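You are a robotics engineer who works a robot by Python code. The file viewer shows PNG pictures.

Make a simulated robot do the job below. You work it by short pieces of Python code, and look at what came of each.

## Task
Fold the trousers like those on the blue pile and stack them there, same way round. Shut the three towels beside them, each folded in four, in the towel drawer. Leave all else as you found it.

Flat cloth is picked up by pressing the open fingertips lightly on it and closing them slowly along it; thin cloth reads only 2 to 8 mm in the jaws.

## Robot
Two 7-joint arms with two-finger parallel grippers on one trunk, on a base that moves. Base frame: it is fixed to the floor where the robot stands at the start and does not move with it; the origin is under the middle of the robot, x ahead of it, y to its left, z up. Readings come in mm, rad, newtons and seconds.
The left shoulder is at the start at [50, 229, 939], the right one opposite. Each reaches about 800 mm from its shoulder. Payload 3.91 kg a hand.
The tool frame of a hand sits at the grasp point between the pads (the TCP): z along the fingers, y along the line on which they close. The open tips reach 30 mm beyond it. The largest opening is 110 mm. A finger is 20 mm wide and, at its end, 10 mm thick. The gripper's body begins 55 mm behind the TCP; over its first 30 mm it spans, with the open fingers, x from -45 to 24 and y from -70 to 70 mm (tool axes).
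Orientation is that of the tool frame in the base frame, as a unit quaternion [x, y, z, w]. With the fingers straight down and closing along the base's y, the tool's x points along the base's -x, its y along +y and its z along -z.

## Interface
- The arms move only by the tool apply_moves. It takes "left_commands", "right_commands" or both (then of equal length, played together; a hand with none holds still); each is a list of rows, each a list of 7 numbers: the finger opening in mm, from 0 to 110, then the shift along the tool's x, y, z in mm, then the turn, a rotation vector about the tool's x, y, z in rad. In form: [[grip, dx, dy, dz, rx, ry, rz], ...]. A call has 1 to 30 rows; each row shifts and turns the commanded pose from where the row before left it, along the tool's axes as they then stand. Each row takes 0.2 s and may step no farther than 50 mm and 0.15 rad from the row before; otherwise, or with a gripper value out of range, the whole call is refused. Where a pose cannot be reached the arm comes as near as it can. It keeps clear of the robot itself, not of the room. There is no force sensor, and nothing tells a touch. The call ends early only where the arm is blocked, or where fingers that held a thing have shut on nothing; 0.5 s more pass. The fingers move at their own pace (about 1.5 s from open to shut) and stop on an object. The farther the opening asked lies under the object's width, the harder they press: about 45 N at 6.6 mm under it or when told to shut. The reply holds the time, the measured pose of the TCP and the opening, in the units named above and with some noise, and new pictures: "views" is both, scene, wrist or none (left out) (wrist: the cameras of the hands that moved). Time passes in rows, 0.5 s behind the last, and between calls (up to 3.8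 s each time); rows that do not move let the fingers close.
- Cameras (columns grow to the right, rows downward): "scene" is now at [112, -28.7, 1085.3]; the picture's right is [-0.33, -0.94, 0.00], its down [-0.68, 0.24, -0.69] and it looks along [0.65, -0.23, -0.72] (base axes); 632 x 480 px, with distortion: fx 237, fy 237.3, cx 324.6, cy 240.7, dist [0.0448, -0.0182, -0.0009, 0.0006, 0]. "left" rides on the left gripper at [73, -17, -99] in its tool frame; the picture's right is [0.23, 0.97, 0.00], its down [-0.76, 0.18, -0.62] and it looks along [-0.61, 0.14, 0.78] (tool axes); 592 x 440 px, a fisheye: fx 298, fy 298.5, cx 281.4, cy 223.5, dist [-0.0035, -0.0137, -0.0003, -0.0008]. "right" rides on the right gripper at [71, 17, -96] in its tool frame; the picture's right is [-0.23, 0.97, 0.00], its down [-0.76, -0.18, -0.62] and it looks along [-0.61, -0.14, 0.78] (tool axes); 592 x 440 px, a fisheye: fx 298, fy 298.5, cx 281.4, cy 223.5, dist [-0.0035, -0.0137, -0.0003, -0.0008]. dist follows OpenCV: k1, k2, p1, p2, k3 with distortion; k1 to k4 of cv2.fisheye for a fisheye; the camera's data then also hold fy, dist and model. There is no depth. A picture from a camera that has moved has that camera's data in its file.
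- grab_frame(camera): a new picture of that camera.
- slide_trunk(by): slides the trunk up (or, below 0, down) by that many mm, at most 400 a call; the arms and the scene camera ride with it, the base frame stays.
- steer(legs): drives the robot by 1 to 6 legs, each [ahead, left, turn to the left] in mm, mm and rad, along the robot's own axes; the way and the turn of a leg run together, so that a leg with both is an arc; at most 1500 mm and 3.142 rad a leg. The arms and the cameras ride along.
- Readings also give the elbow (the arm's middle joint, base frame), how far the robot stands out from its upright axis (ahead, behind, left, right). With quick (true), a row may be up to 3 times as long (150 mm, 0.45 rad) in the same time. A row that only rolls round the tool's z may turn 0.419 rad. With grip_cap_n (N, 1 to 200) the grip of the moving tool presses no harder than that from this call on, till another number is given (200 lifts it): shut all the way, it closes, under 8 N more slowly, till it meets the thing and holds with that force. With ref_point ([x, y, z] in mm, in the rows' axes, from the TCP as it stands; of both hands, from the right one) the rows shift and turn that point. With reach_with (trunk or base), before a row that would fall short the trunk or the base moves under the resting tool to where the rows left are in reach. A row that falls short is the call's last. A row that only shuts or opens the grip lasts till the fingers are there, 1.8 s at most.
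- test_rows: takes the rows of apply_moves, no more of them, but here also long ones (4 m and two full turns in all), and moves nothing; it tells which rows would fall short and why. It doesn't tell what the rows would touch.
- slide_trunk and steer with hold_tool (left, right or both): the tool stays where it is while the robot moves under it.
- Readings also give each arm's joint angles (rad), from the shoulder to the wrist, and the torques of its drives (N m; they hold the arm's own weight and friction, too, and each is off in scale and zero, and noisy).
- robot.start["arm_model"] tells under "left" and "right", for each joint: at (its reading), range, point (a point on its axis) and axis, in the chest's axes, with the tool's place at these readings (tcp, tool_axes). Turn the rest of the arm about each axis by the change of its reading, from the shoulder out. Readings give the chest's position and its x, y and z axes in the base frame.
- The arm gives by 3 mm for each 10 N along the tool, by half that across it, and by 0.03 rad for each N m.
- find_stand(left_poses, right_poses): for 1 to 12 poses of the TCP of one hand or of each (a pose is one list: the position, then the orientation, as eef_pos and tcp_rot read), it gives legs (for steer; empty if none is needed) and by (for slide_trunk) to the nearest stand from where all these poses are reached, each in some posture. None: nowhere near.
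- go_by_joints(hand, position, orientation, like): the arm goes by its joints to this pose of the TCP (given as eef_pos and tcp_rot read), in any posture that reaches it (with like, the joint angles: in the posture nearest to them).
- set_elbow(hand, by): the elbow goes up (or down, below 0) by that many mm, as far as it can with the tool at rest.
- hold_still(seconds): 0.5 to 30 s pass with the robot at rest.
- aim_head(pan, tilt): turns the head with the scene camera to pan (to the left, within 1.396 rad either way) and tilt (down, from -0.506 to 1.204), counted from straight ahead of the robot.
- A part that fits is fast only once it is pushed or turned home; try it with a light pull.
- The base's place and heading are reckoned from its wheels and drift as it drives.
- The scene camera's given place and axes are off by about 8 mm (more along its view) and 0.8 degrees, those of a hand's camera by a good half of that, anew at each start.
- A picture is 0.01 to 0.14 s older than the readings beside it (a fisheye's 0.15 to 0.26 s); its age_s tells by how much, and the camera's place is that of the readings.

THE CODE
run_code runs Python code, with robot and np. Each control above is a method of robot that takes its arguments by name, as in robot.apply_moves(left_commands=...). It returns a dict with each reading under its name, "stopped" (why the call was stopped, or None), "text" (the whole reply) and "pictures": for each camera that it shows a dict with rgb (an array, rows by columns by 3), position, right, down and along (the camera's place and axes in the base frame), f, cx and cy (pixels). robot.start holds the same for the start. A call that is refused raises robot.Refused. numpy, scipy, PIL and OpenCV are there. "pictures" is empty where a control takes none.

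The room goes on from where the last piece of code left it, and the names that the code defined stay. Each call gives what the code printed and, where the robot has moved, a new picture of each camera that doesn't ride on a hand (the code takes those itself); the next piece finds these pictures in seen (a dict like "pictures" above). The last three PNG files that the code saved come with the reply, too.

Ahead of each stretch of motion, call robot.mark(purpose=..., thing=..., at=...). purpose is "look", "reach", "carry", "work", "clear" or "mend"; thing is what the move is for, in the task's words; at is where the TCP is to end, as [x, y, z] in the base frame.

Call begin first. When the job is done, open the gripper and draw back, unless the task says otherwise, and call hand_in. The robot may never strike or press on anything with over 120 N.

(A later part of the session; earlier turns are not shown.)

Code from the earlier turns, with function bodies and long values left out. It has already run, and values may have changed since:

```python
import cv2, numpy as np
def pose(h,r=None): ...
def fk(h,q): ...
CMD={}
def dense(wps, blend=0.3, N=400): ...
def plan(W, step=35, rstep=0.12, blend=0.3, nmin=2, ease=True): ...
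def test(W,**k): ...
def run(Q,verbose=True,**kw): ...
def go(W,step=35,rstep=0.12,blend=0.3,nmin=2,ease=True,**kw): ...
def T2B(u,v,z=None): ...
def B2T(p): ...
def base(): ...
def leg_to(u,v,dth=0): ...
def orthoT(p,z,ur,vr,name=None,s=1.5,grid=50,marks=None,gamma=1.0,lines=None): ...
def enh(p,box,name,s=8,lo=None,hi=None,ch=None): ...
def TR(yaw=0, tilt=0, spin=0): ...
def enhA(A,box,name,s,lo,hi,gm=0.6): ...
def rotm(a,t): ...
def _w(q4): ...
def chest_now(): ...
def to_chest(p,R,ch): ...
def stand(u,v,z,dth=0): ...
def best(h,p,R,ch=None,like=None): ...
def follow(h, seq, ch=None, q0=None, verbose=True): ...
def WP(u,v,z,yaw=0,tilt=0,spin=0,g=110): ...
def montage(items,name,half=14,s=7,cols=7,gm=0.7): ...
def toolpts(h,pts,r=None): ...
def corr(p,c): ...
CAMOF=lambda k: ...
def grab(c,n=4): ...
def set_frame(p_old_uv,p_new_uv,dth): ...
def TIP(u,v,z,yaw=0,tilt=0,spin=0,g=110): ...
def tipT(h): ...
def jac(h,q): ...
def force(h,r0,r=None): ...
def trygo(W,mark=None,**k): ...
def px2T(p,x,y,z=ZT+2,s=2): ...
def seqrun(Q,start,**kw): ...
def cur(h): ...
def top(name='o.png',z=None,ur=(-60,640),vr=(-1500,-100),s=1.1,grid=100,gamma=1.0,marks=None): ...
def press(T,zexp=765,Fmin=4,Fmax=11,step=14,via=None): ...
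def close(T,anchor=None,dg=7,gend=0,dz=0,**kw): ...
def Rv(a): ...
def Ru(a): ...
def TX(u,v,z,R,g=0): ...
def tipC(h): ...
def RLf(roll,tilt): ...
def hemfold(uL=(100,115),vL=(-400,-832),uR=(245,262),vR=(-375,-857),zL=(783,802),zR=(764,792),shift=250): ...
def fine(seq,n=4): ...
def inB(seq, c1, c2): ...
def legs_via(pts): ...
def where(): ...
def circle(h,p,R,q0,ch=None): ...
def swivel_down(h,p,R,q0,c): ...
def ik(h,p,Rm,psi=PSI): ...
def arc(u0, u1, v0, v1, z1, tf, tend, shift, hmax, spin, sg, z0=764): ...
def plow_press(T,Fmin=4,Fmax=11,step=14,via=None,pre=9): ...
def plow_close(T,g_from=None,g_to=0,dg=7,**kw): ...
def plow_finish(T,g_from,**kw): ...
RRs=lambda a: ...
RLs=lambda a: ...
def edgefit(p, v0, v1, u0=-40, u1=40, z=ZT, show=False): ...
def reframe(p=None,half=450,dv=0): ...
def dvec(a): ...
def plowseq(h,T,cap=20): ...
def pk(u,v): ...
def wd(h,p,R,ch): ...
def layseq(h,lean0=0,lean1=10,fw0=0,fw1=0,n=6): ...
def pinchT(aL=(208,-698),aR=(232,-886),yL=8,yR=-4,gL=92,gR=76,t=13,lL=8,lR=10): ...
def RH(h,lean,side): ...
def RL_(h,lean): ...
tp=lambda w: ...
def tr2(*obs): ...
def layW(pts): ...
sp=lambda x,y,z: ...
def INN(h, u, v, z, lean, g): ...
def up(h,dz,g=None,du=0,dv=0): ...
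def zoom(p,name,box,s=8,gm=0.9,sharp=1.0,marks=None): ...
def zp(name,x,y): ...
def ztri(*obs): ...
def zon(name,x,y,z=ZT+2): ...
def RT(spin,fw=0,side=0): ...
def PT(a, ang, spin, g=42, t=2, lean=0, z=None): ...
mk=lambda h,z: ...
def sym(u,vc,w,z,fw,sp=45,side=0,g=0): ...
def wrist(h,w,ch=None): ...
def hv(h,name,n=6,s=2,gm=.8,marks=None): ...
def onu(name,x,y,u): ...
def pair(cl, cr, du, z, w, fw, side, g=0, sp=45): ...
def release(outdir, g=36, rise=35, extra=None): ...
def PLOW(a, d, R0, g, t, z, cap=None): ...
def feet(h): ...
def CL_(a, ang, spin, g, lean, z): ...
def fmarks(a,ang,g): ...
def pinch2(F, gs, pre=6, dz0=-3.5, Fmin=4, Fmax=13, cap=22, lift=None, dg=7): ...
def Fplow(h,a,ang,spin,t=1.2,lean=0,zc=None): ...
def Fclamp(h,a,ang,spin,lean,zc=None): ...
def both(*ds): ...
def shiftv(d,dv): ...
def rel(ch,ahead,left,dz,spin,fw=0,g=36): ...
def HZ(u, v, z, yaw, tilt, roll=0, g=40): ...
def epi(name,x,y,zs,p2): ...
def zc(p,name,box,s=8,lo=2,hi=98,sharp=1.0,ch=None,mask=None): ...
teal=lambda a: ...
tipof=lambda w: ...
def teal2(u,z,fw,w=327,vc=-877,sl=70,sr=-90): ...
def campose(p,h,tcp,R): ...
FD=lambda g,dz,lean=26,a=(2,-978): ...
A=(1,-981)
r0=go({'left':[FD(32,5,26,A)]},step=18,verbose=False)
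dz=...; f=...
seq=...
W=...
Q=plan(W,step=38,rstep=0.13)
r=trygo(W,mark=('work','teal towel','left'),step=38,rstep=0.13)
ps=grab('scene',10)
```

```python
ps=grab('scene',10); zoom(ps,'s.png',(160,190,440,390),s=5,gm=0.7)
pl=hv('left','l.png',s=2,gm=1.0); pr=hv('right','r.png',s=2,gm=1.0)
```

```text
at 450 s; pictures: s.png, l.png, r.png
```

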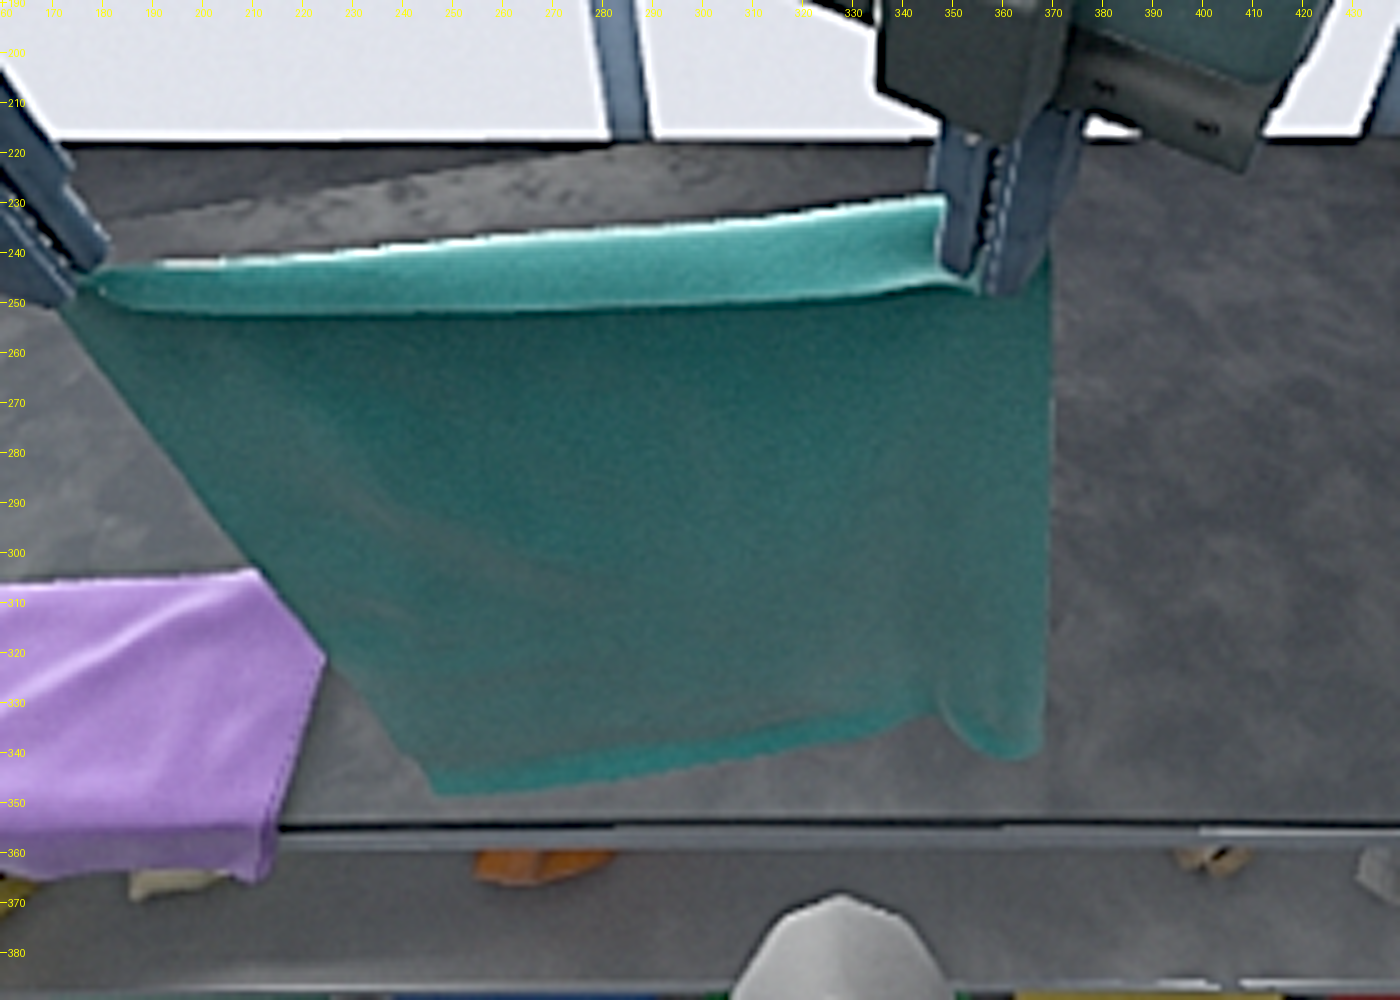

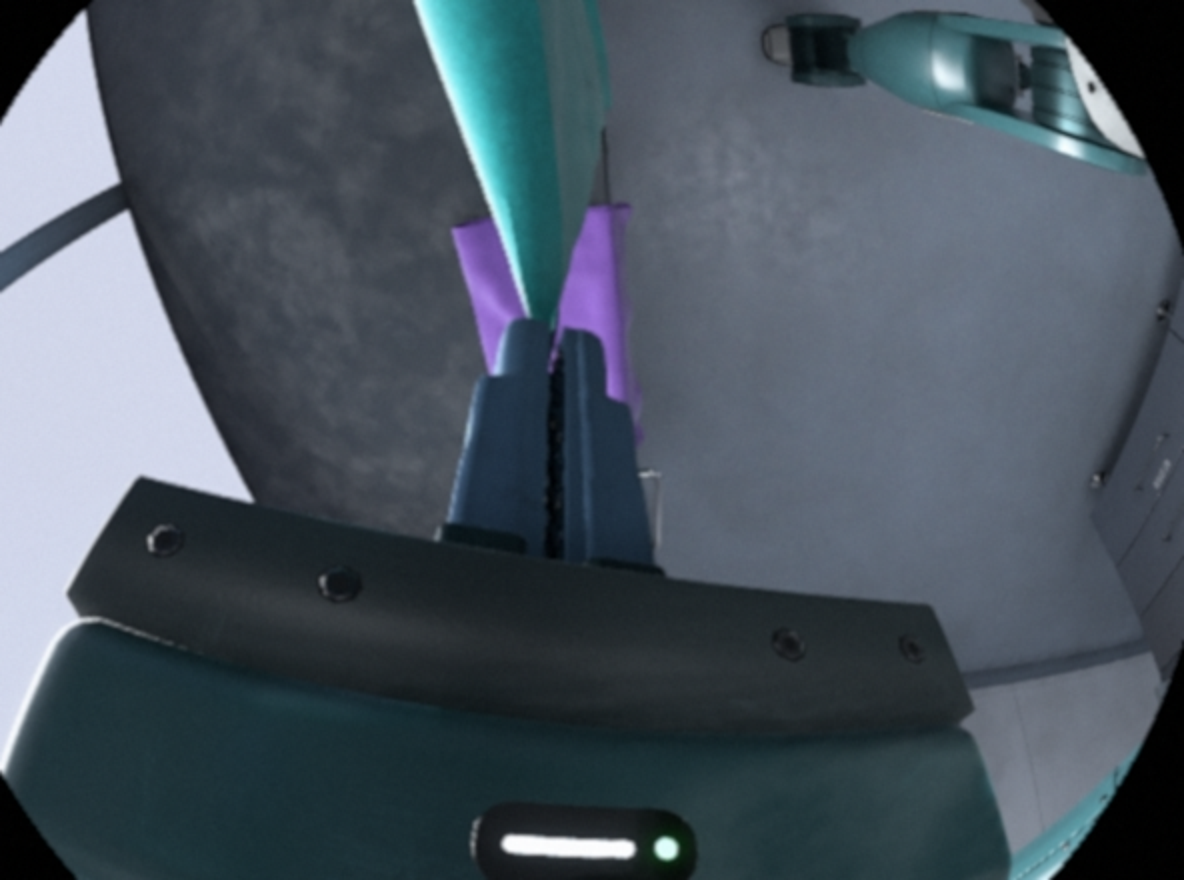

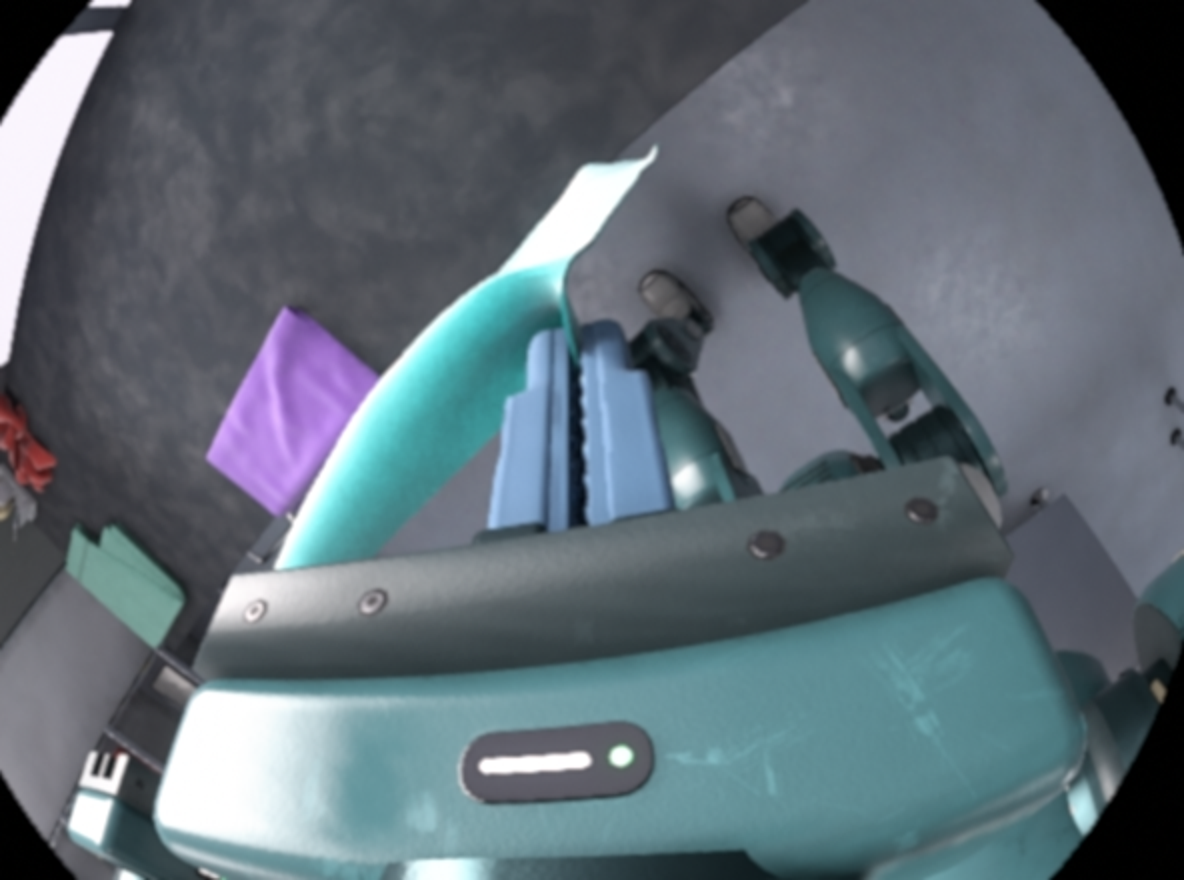

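```python
print(ztri(('s.png',437,797),('l.png',612,100)),ztri(('s.png',1040,748),('r.png',655,148)),ztri(('s.png',935,712),('r.png',585,165)))
print(where())
```

```text
(array([ -18. , -759.6,  835.1]), [[1.4, -0.8], [1.4, 1.6]]) (array([  -14.5, -1030.3,   869.7]), [[0.0, 0.0], [-0.0, 0.0]]) (array([   9.5, -984.9,  855.6]), [[-0.6, -0.2], [0.9, -0.4]])
[-3.798e+02 -9.343e+02 -3.000e-01  1.243e+03]
at 450 s; pictures: none, as the robot has not moved
```

```python
def teal3(ul,ur,z,fw,w=253,vc=-826,sl=70,sr=-210): return {'left':TX(ul,vc+w/2,z,RT(sl,fw,0)),'right':TX(ur,vc-w/2,z,RT(sr,fw,0))}
W=both(teal3(-52,-55,1120,5,vc=-845),teal3(-52,-55,965,5,vc=-832),teal3(-12,-16,885,8),teal3(125,110,868,12),teal3(232,206,903,16))
r=trygo(W,mark=('work','teal towel'),step=30)
if r is not None:
    print(r['left_finger_gap'],r['right_finger_gap'],where(),tipC('left'),tipC('right'))
    pl=hv('left','l.png',s=1.5,gm=.8); pr=hv('right','r.png',s=1.5,gm=.8)
    ps=grab('scene',10); zoom(ps,'s.png',(180,220,420,390),s=6,gm=0.7)
```

```text
19 rows: every row is in reach
left pos [ 718.6 -740.5  932.6] err [-0.5 -0.2  0.8] rot err 0.003 gap 1.6 q [1.429, 0.632, -1.756, 1.265, -1.791, 1.065, -1.194]
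right pos [ 646.7 -981.2  933.9] err [-0.   3.   2.1] rot err 0.009 gap 2.0 q [1.408, 0.134, -1.738, 1.131, -1.887, 1.187, 1.614]
1.6 2.0 [-3.7980e+02 -9.3430e+02 -3.0000e-01  1.2423e+03] [ 231.5 -699.8  903.7] [ 205.3 -949.4  905. ]
at 455 s; pictures: scene, l.png, r.png, s.png
```

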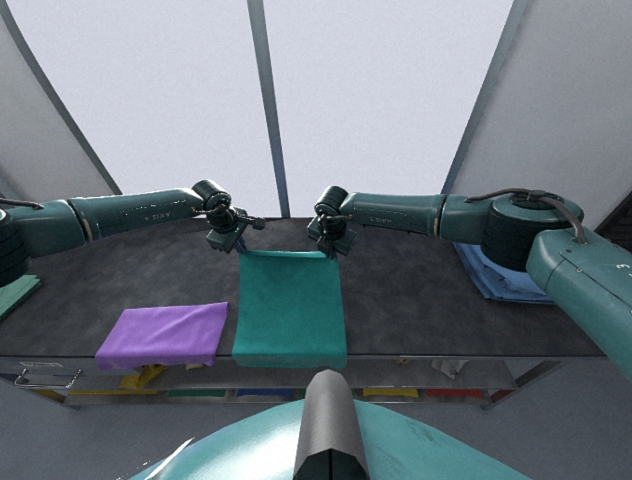

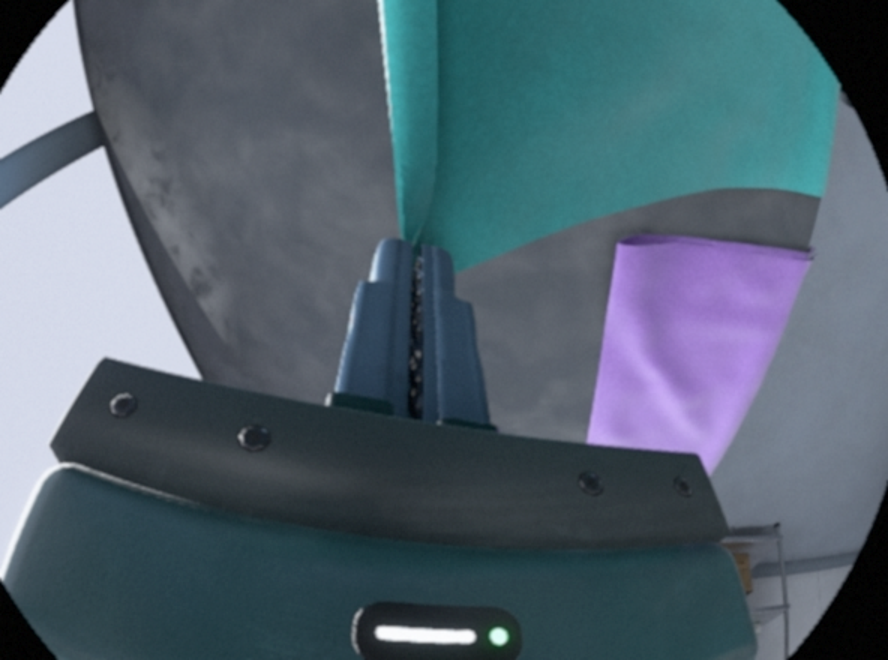

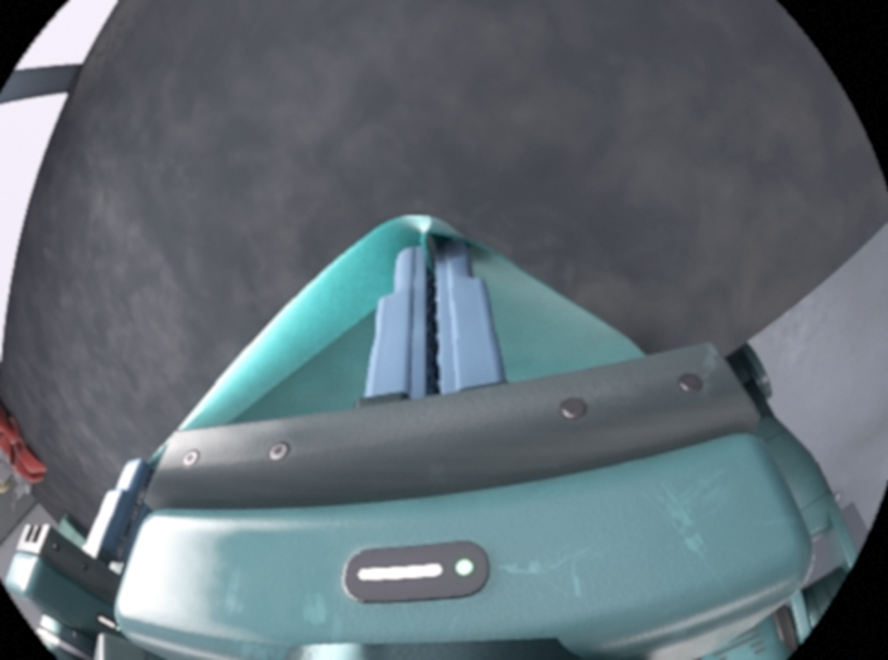

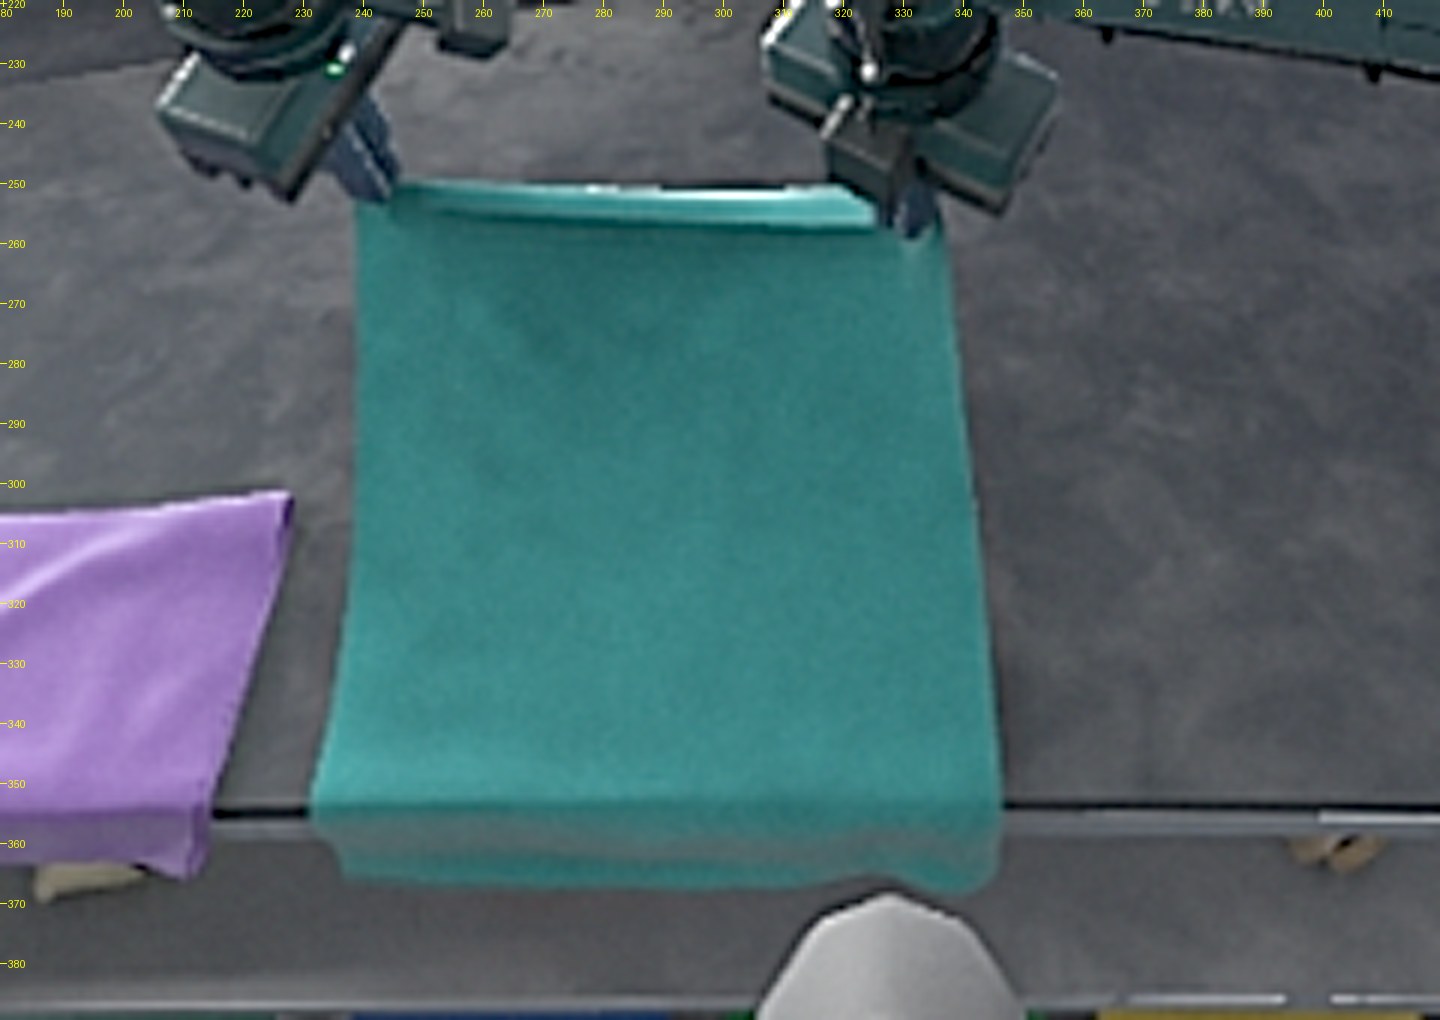

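```python
print(zon('s.png',312,805,763),zon('s.png',1002,805,763))
for u in (-8,-12,-16,-20): print(onu('s.png',343,880,u),onu('s.png',985,888,u))
r=trygo(both(teal3(268,232,903,18)),mark=('work','teal towel'),step=15)
ps=grab('scene',10); zoom(ps,'s.png',(200,300,380,390),s=8,gm=0.7)
pl=hv('left','l.png',s=2,gm=.8)
```

```text
[-7.000e-01 -6.975e+02  7.630e+02] [  -2.5 -990.6  763. ]
[  -8.  -697.3  701.2] [  -8.  -986.7  687.1]
[ -12.  -701.1  712.2] [ -12.  -985.9  698.3]
[ -16.  -705.   723.2] [ -16.  -985.1  709.5]
[ -20.  -708.8  734.2] [ -20.  -984.3  720.8]
4 rows: every row is in reach
left pos [ 752.4 -748.   931.9] err [-1.1 -1.2  0.4] rot err 0.005 gap 1.6 q [1.41, 0.543, -1.731, 1.082, -1.766, 1.028, -1.29]
right pos [ 671.2 -986.1  933.5] err [-0.1  2.7  2. ] rot err 0.014 gap 2.0 q [1.4, 0.093, -1.731, 1.014, -1.892, 1.145, 1.548]
at 457 s; pictures: scene, s.png, l.png
```

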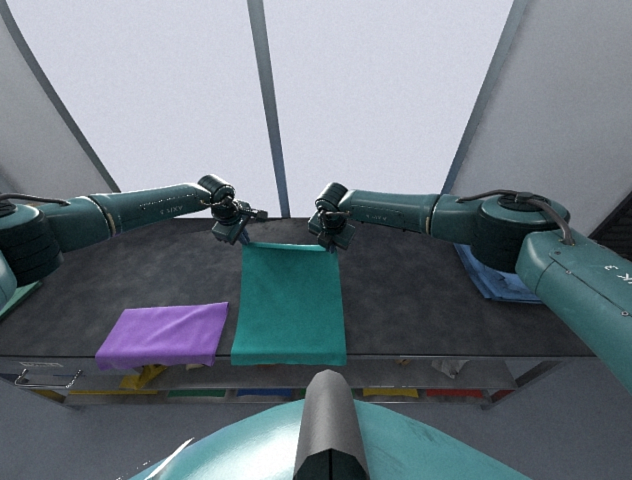

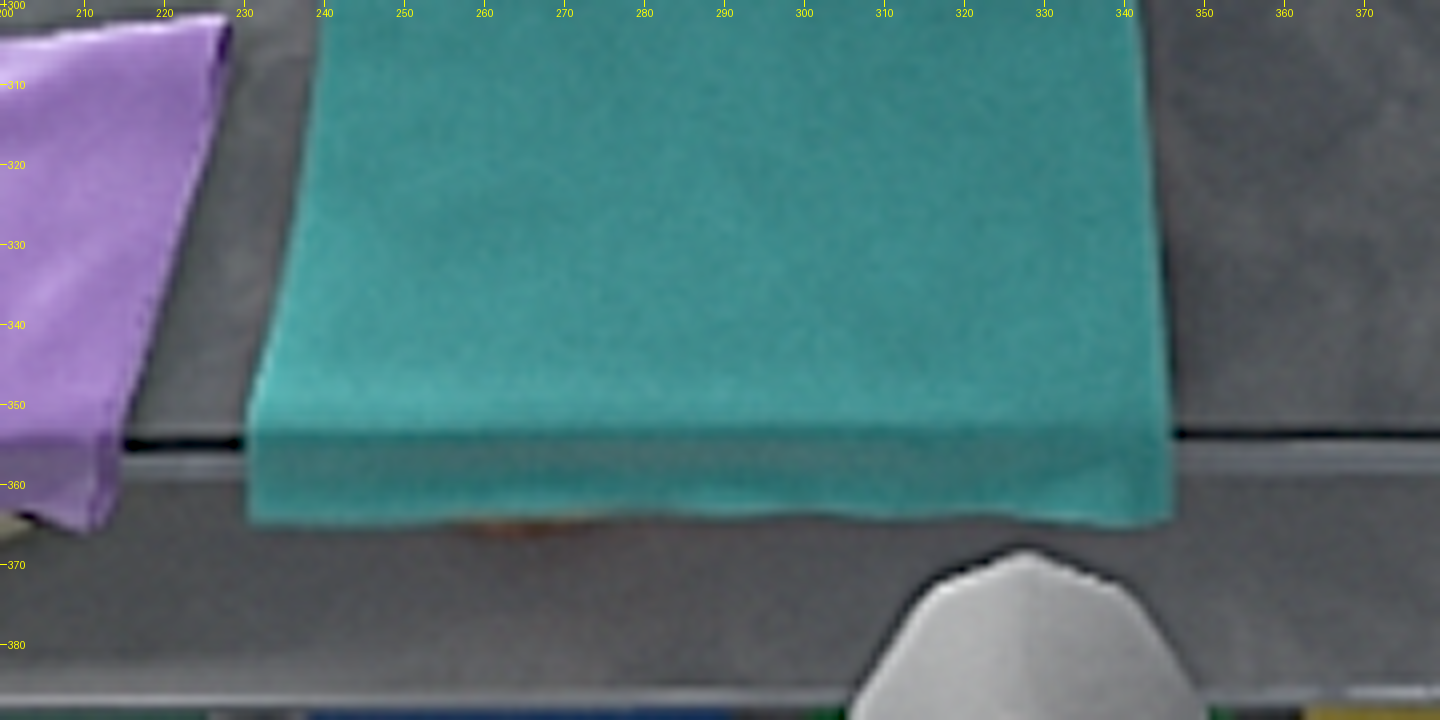

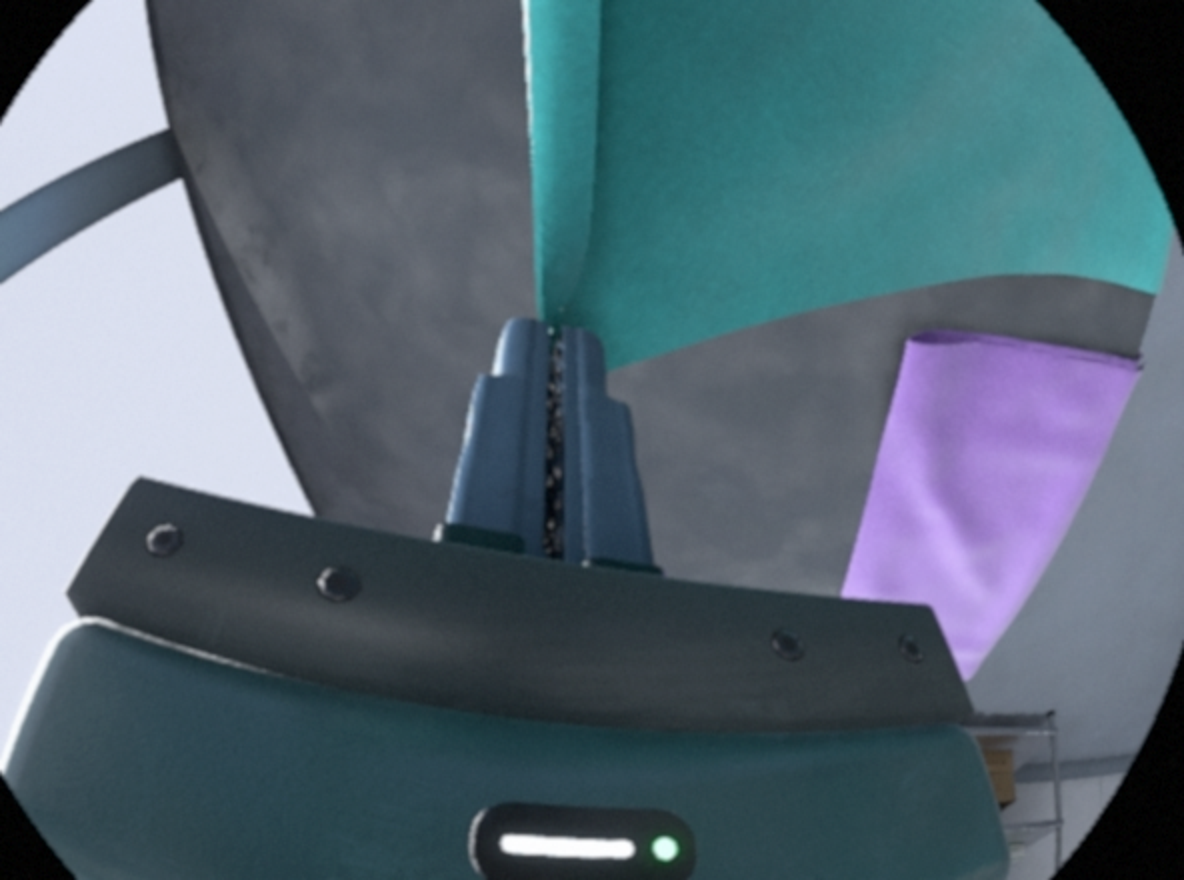

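```python
r=trygo(both(teal3(286,255,903,20)),mark=('work','teal towel'),step=15)
ps=grab('scene',10); zoom(ps,'s.png',(200,300,380,390),s=8,gm=0.7)
pl=hv('left','l.png',s=2,gm=.8)
```

```text
3 rows: every row is in reach
left pos [ 769.9 -750.6  931.4] err [-0.3 -0.6  0.2] rot err 0.006 gap 1.6 q [1.4, 0.503, -1.719, 0.995, -1.765, 0.995, -1.333]
right pos [ 692.8 -990.1  933.6] err [-0.1  2.8  2.4] rot err 0.010 gap 2.0 q [1.391, 0.045, -1.726, 0.894, -1.895, 1.108, 1.484]
at 459 s; pictures: scene, s.png, l.png
```

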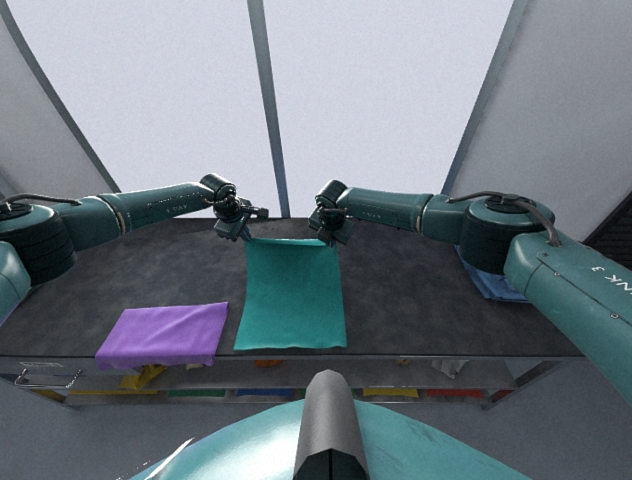

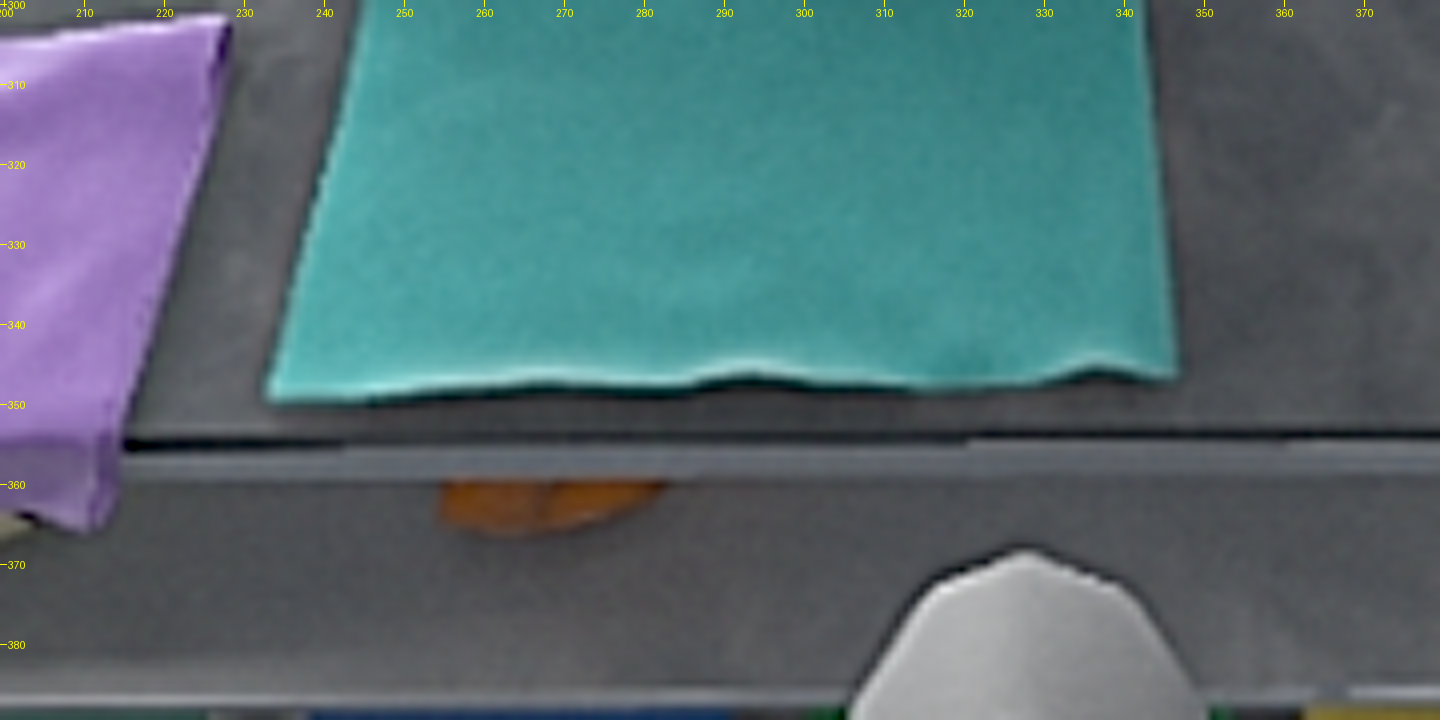

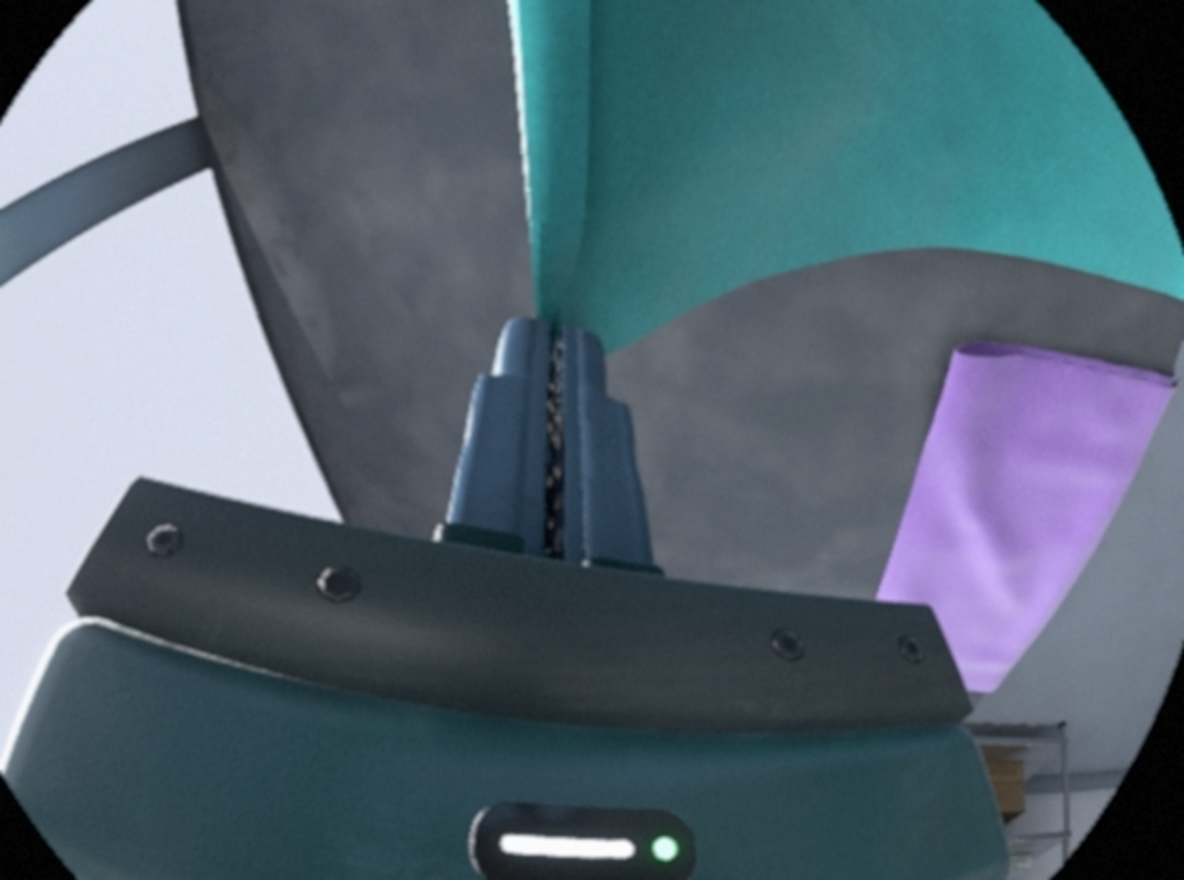

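```python
CL=zon('s.png',265,402,763)[:2]; CR=zon('s.png',1180,379,763)[:2]; print(CL,CR,np.linalg.norm(CL-CR))
def t4(dl,dr,z,fw,sl,sr,inl=20,inr=21): 
    return {'left':TX(CL[0]+dl,CL[1]-inl,z,RT(sl,fw,0)),'right':TX(CR[0]+dr,CR[1]+inr,z,RT(sr,fw,0))}
W=both(t4(190,175,912,14,62,-205,12,28),t4(105,100,850,8,50,-200,17,24),t4(36,37,795,2,38,-194))
r=trygo(W,mark=('work','teal towel'),step=28)
if r is not None:
    print(r['left_finger_gap'],r['right_finger_gap'],where(),tipC('left'),tipC('right'))
    pl=hv('left','l.png',s=2,gm=.8); pr=hv('right','r.png',s=2,gm=.8)
    ps=grab('scene',8); zoom(ps,'s.png',(180,260,400,380),s=6,gm=0.8)
```

```text
[   9.1 -697.5] [  14.6 -993.1] 295.65116269008655
11 rows: every row is in reach
left pos [ 539.3 -724.6  825.2] err [0.1 0.2 0.2] rot err 0.002 gap 1.6 q [1.288, 0.778, -1.944, 1.705, -1.92, 1.028, -1.407]
right pos [ 499.2 -974.9  826. ] err [0.7 1.3 1. ] rot err 0.005 gap 2.0 q [1.243, 0.271, -1.874, 1.473, -1.911, 1.155, 1.573]
1.6 2.0 [-3.7980e+02 -9.3430e+02 -3.0000e-01  1.2431e+03] [  45.2 -717.3  795.2] [  52.1 -970.6  796. ]
at 461 s; pictures: scene, l.png, r.png, s.png
```

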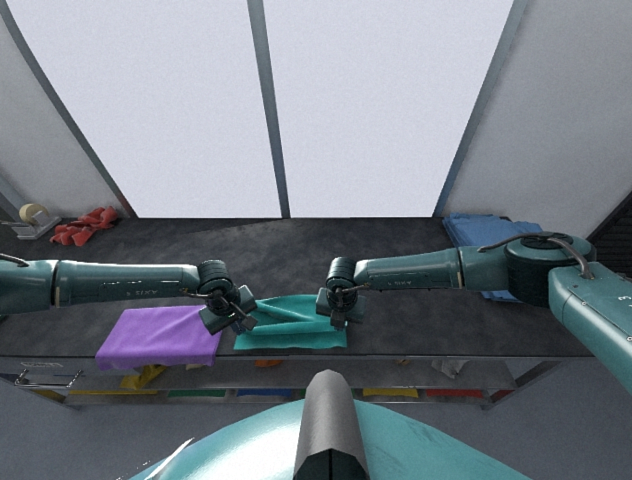

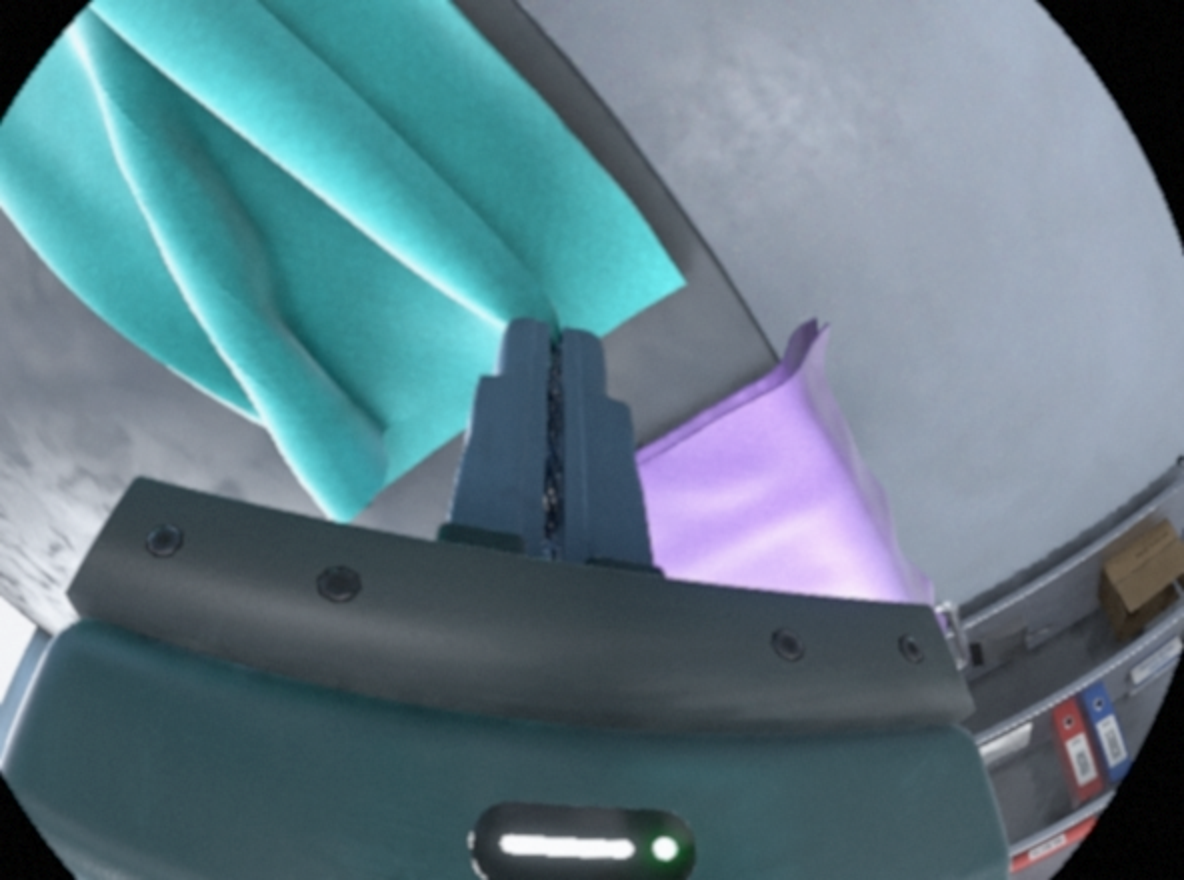

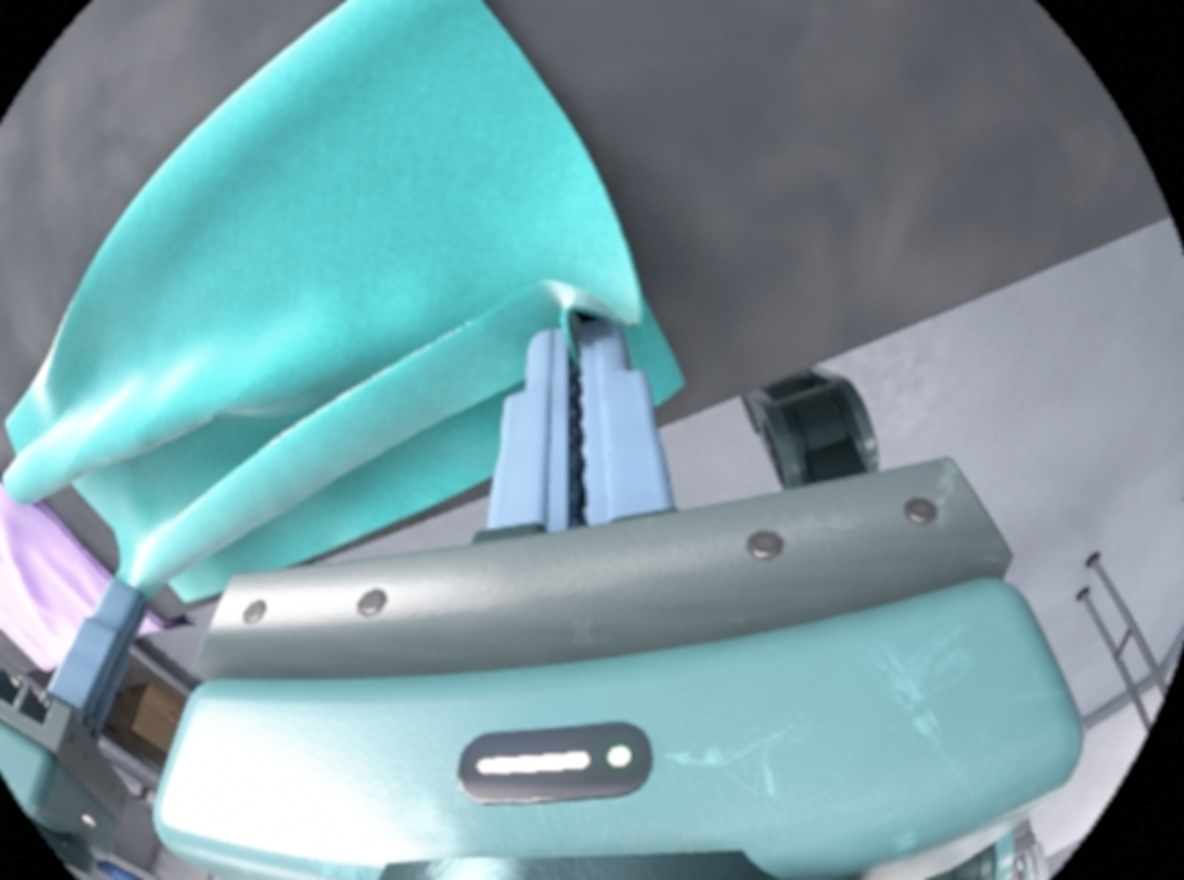

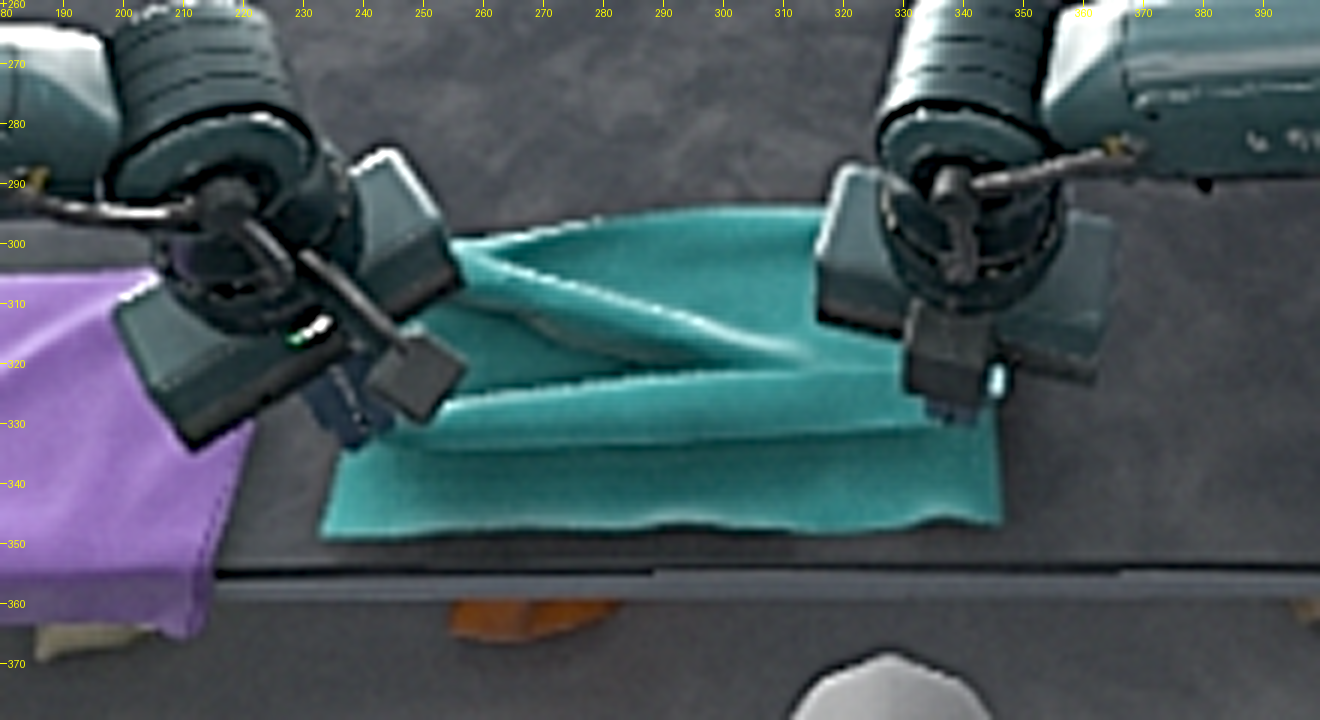

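```python
W={'left':[TX(CL[0]+26,CL[1]-19,815,RT(38,0,-8)),TX(CL[0]+14,CL[1]-19,795,RT(36,0,-12))],
   'right':[TX(CR[0]+30,CR[1]+20,815,RT(-190,0,25)),TX(CR[0]+18,CR[1]+19,795,RT(-185,0,48))]}
r=trygo(W,mark=('work','teal towel'),step=15,rstep=0.1)
if r is not None:
    print(r['left_finger_gap'],r['right_finger_gap'],where(),tipC('left'),tipC('right'))
    pl=hv('left','l.png',s=2,gm=.8); pr=hv('right','r.png',s=2,gm=.8)
    ps=grab('scene',8); zoom(ps,'s.png',(180,260,400,380),s=6,gm=0.8)
```

```text
10 rows: every row is in reach
left pos [ 520.5 -712.8  823.7] err [ 0.6  1.  -0.6] rot err 0.004 gap 1.6 q [1.232, 0.916, -1.901, 1.738, -1.761, 0.869, -1.644]
right pos [ 476.2 -996.6  815.5] err [-0.1  0.2  0.4] rot err 0.005 gap 2.0 q [0.852, 0.679, -1.531, 1.508, -1.258, 0.604, 0.417]
1.6 2.0 [-3.7980e+02 -9.3430e+02 -3.0000e-01  1.2432e+03] [  23.4 -715.3  794.3] [  32.5 -974.   795.4]
at 464 s; pictures: scene, l.png, r.png, s.png
```

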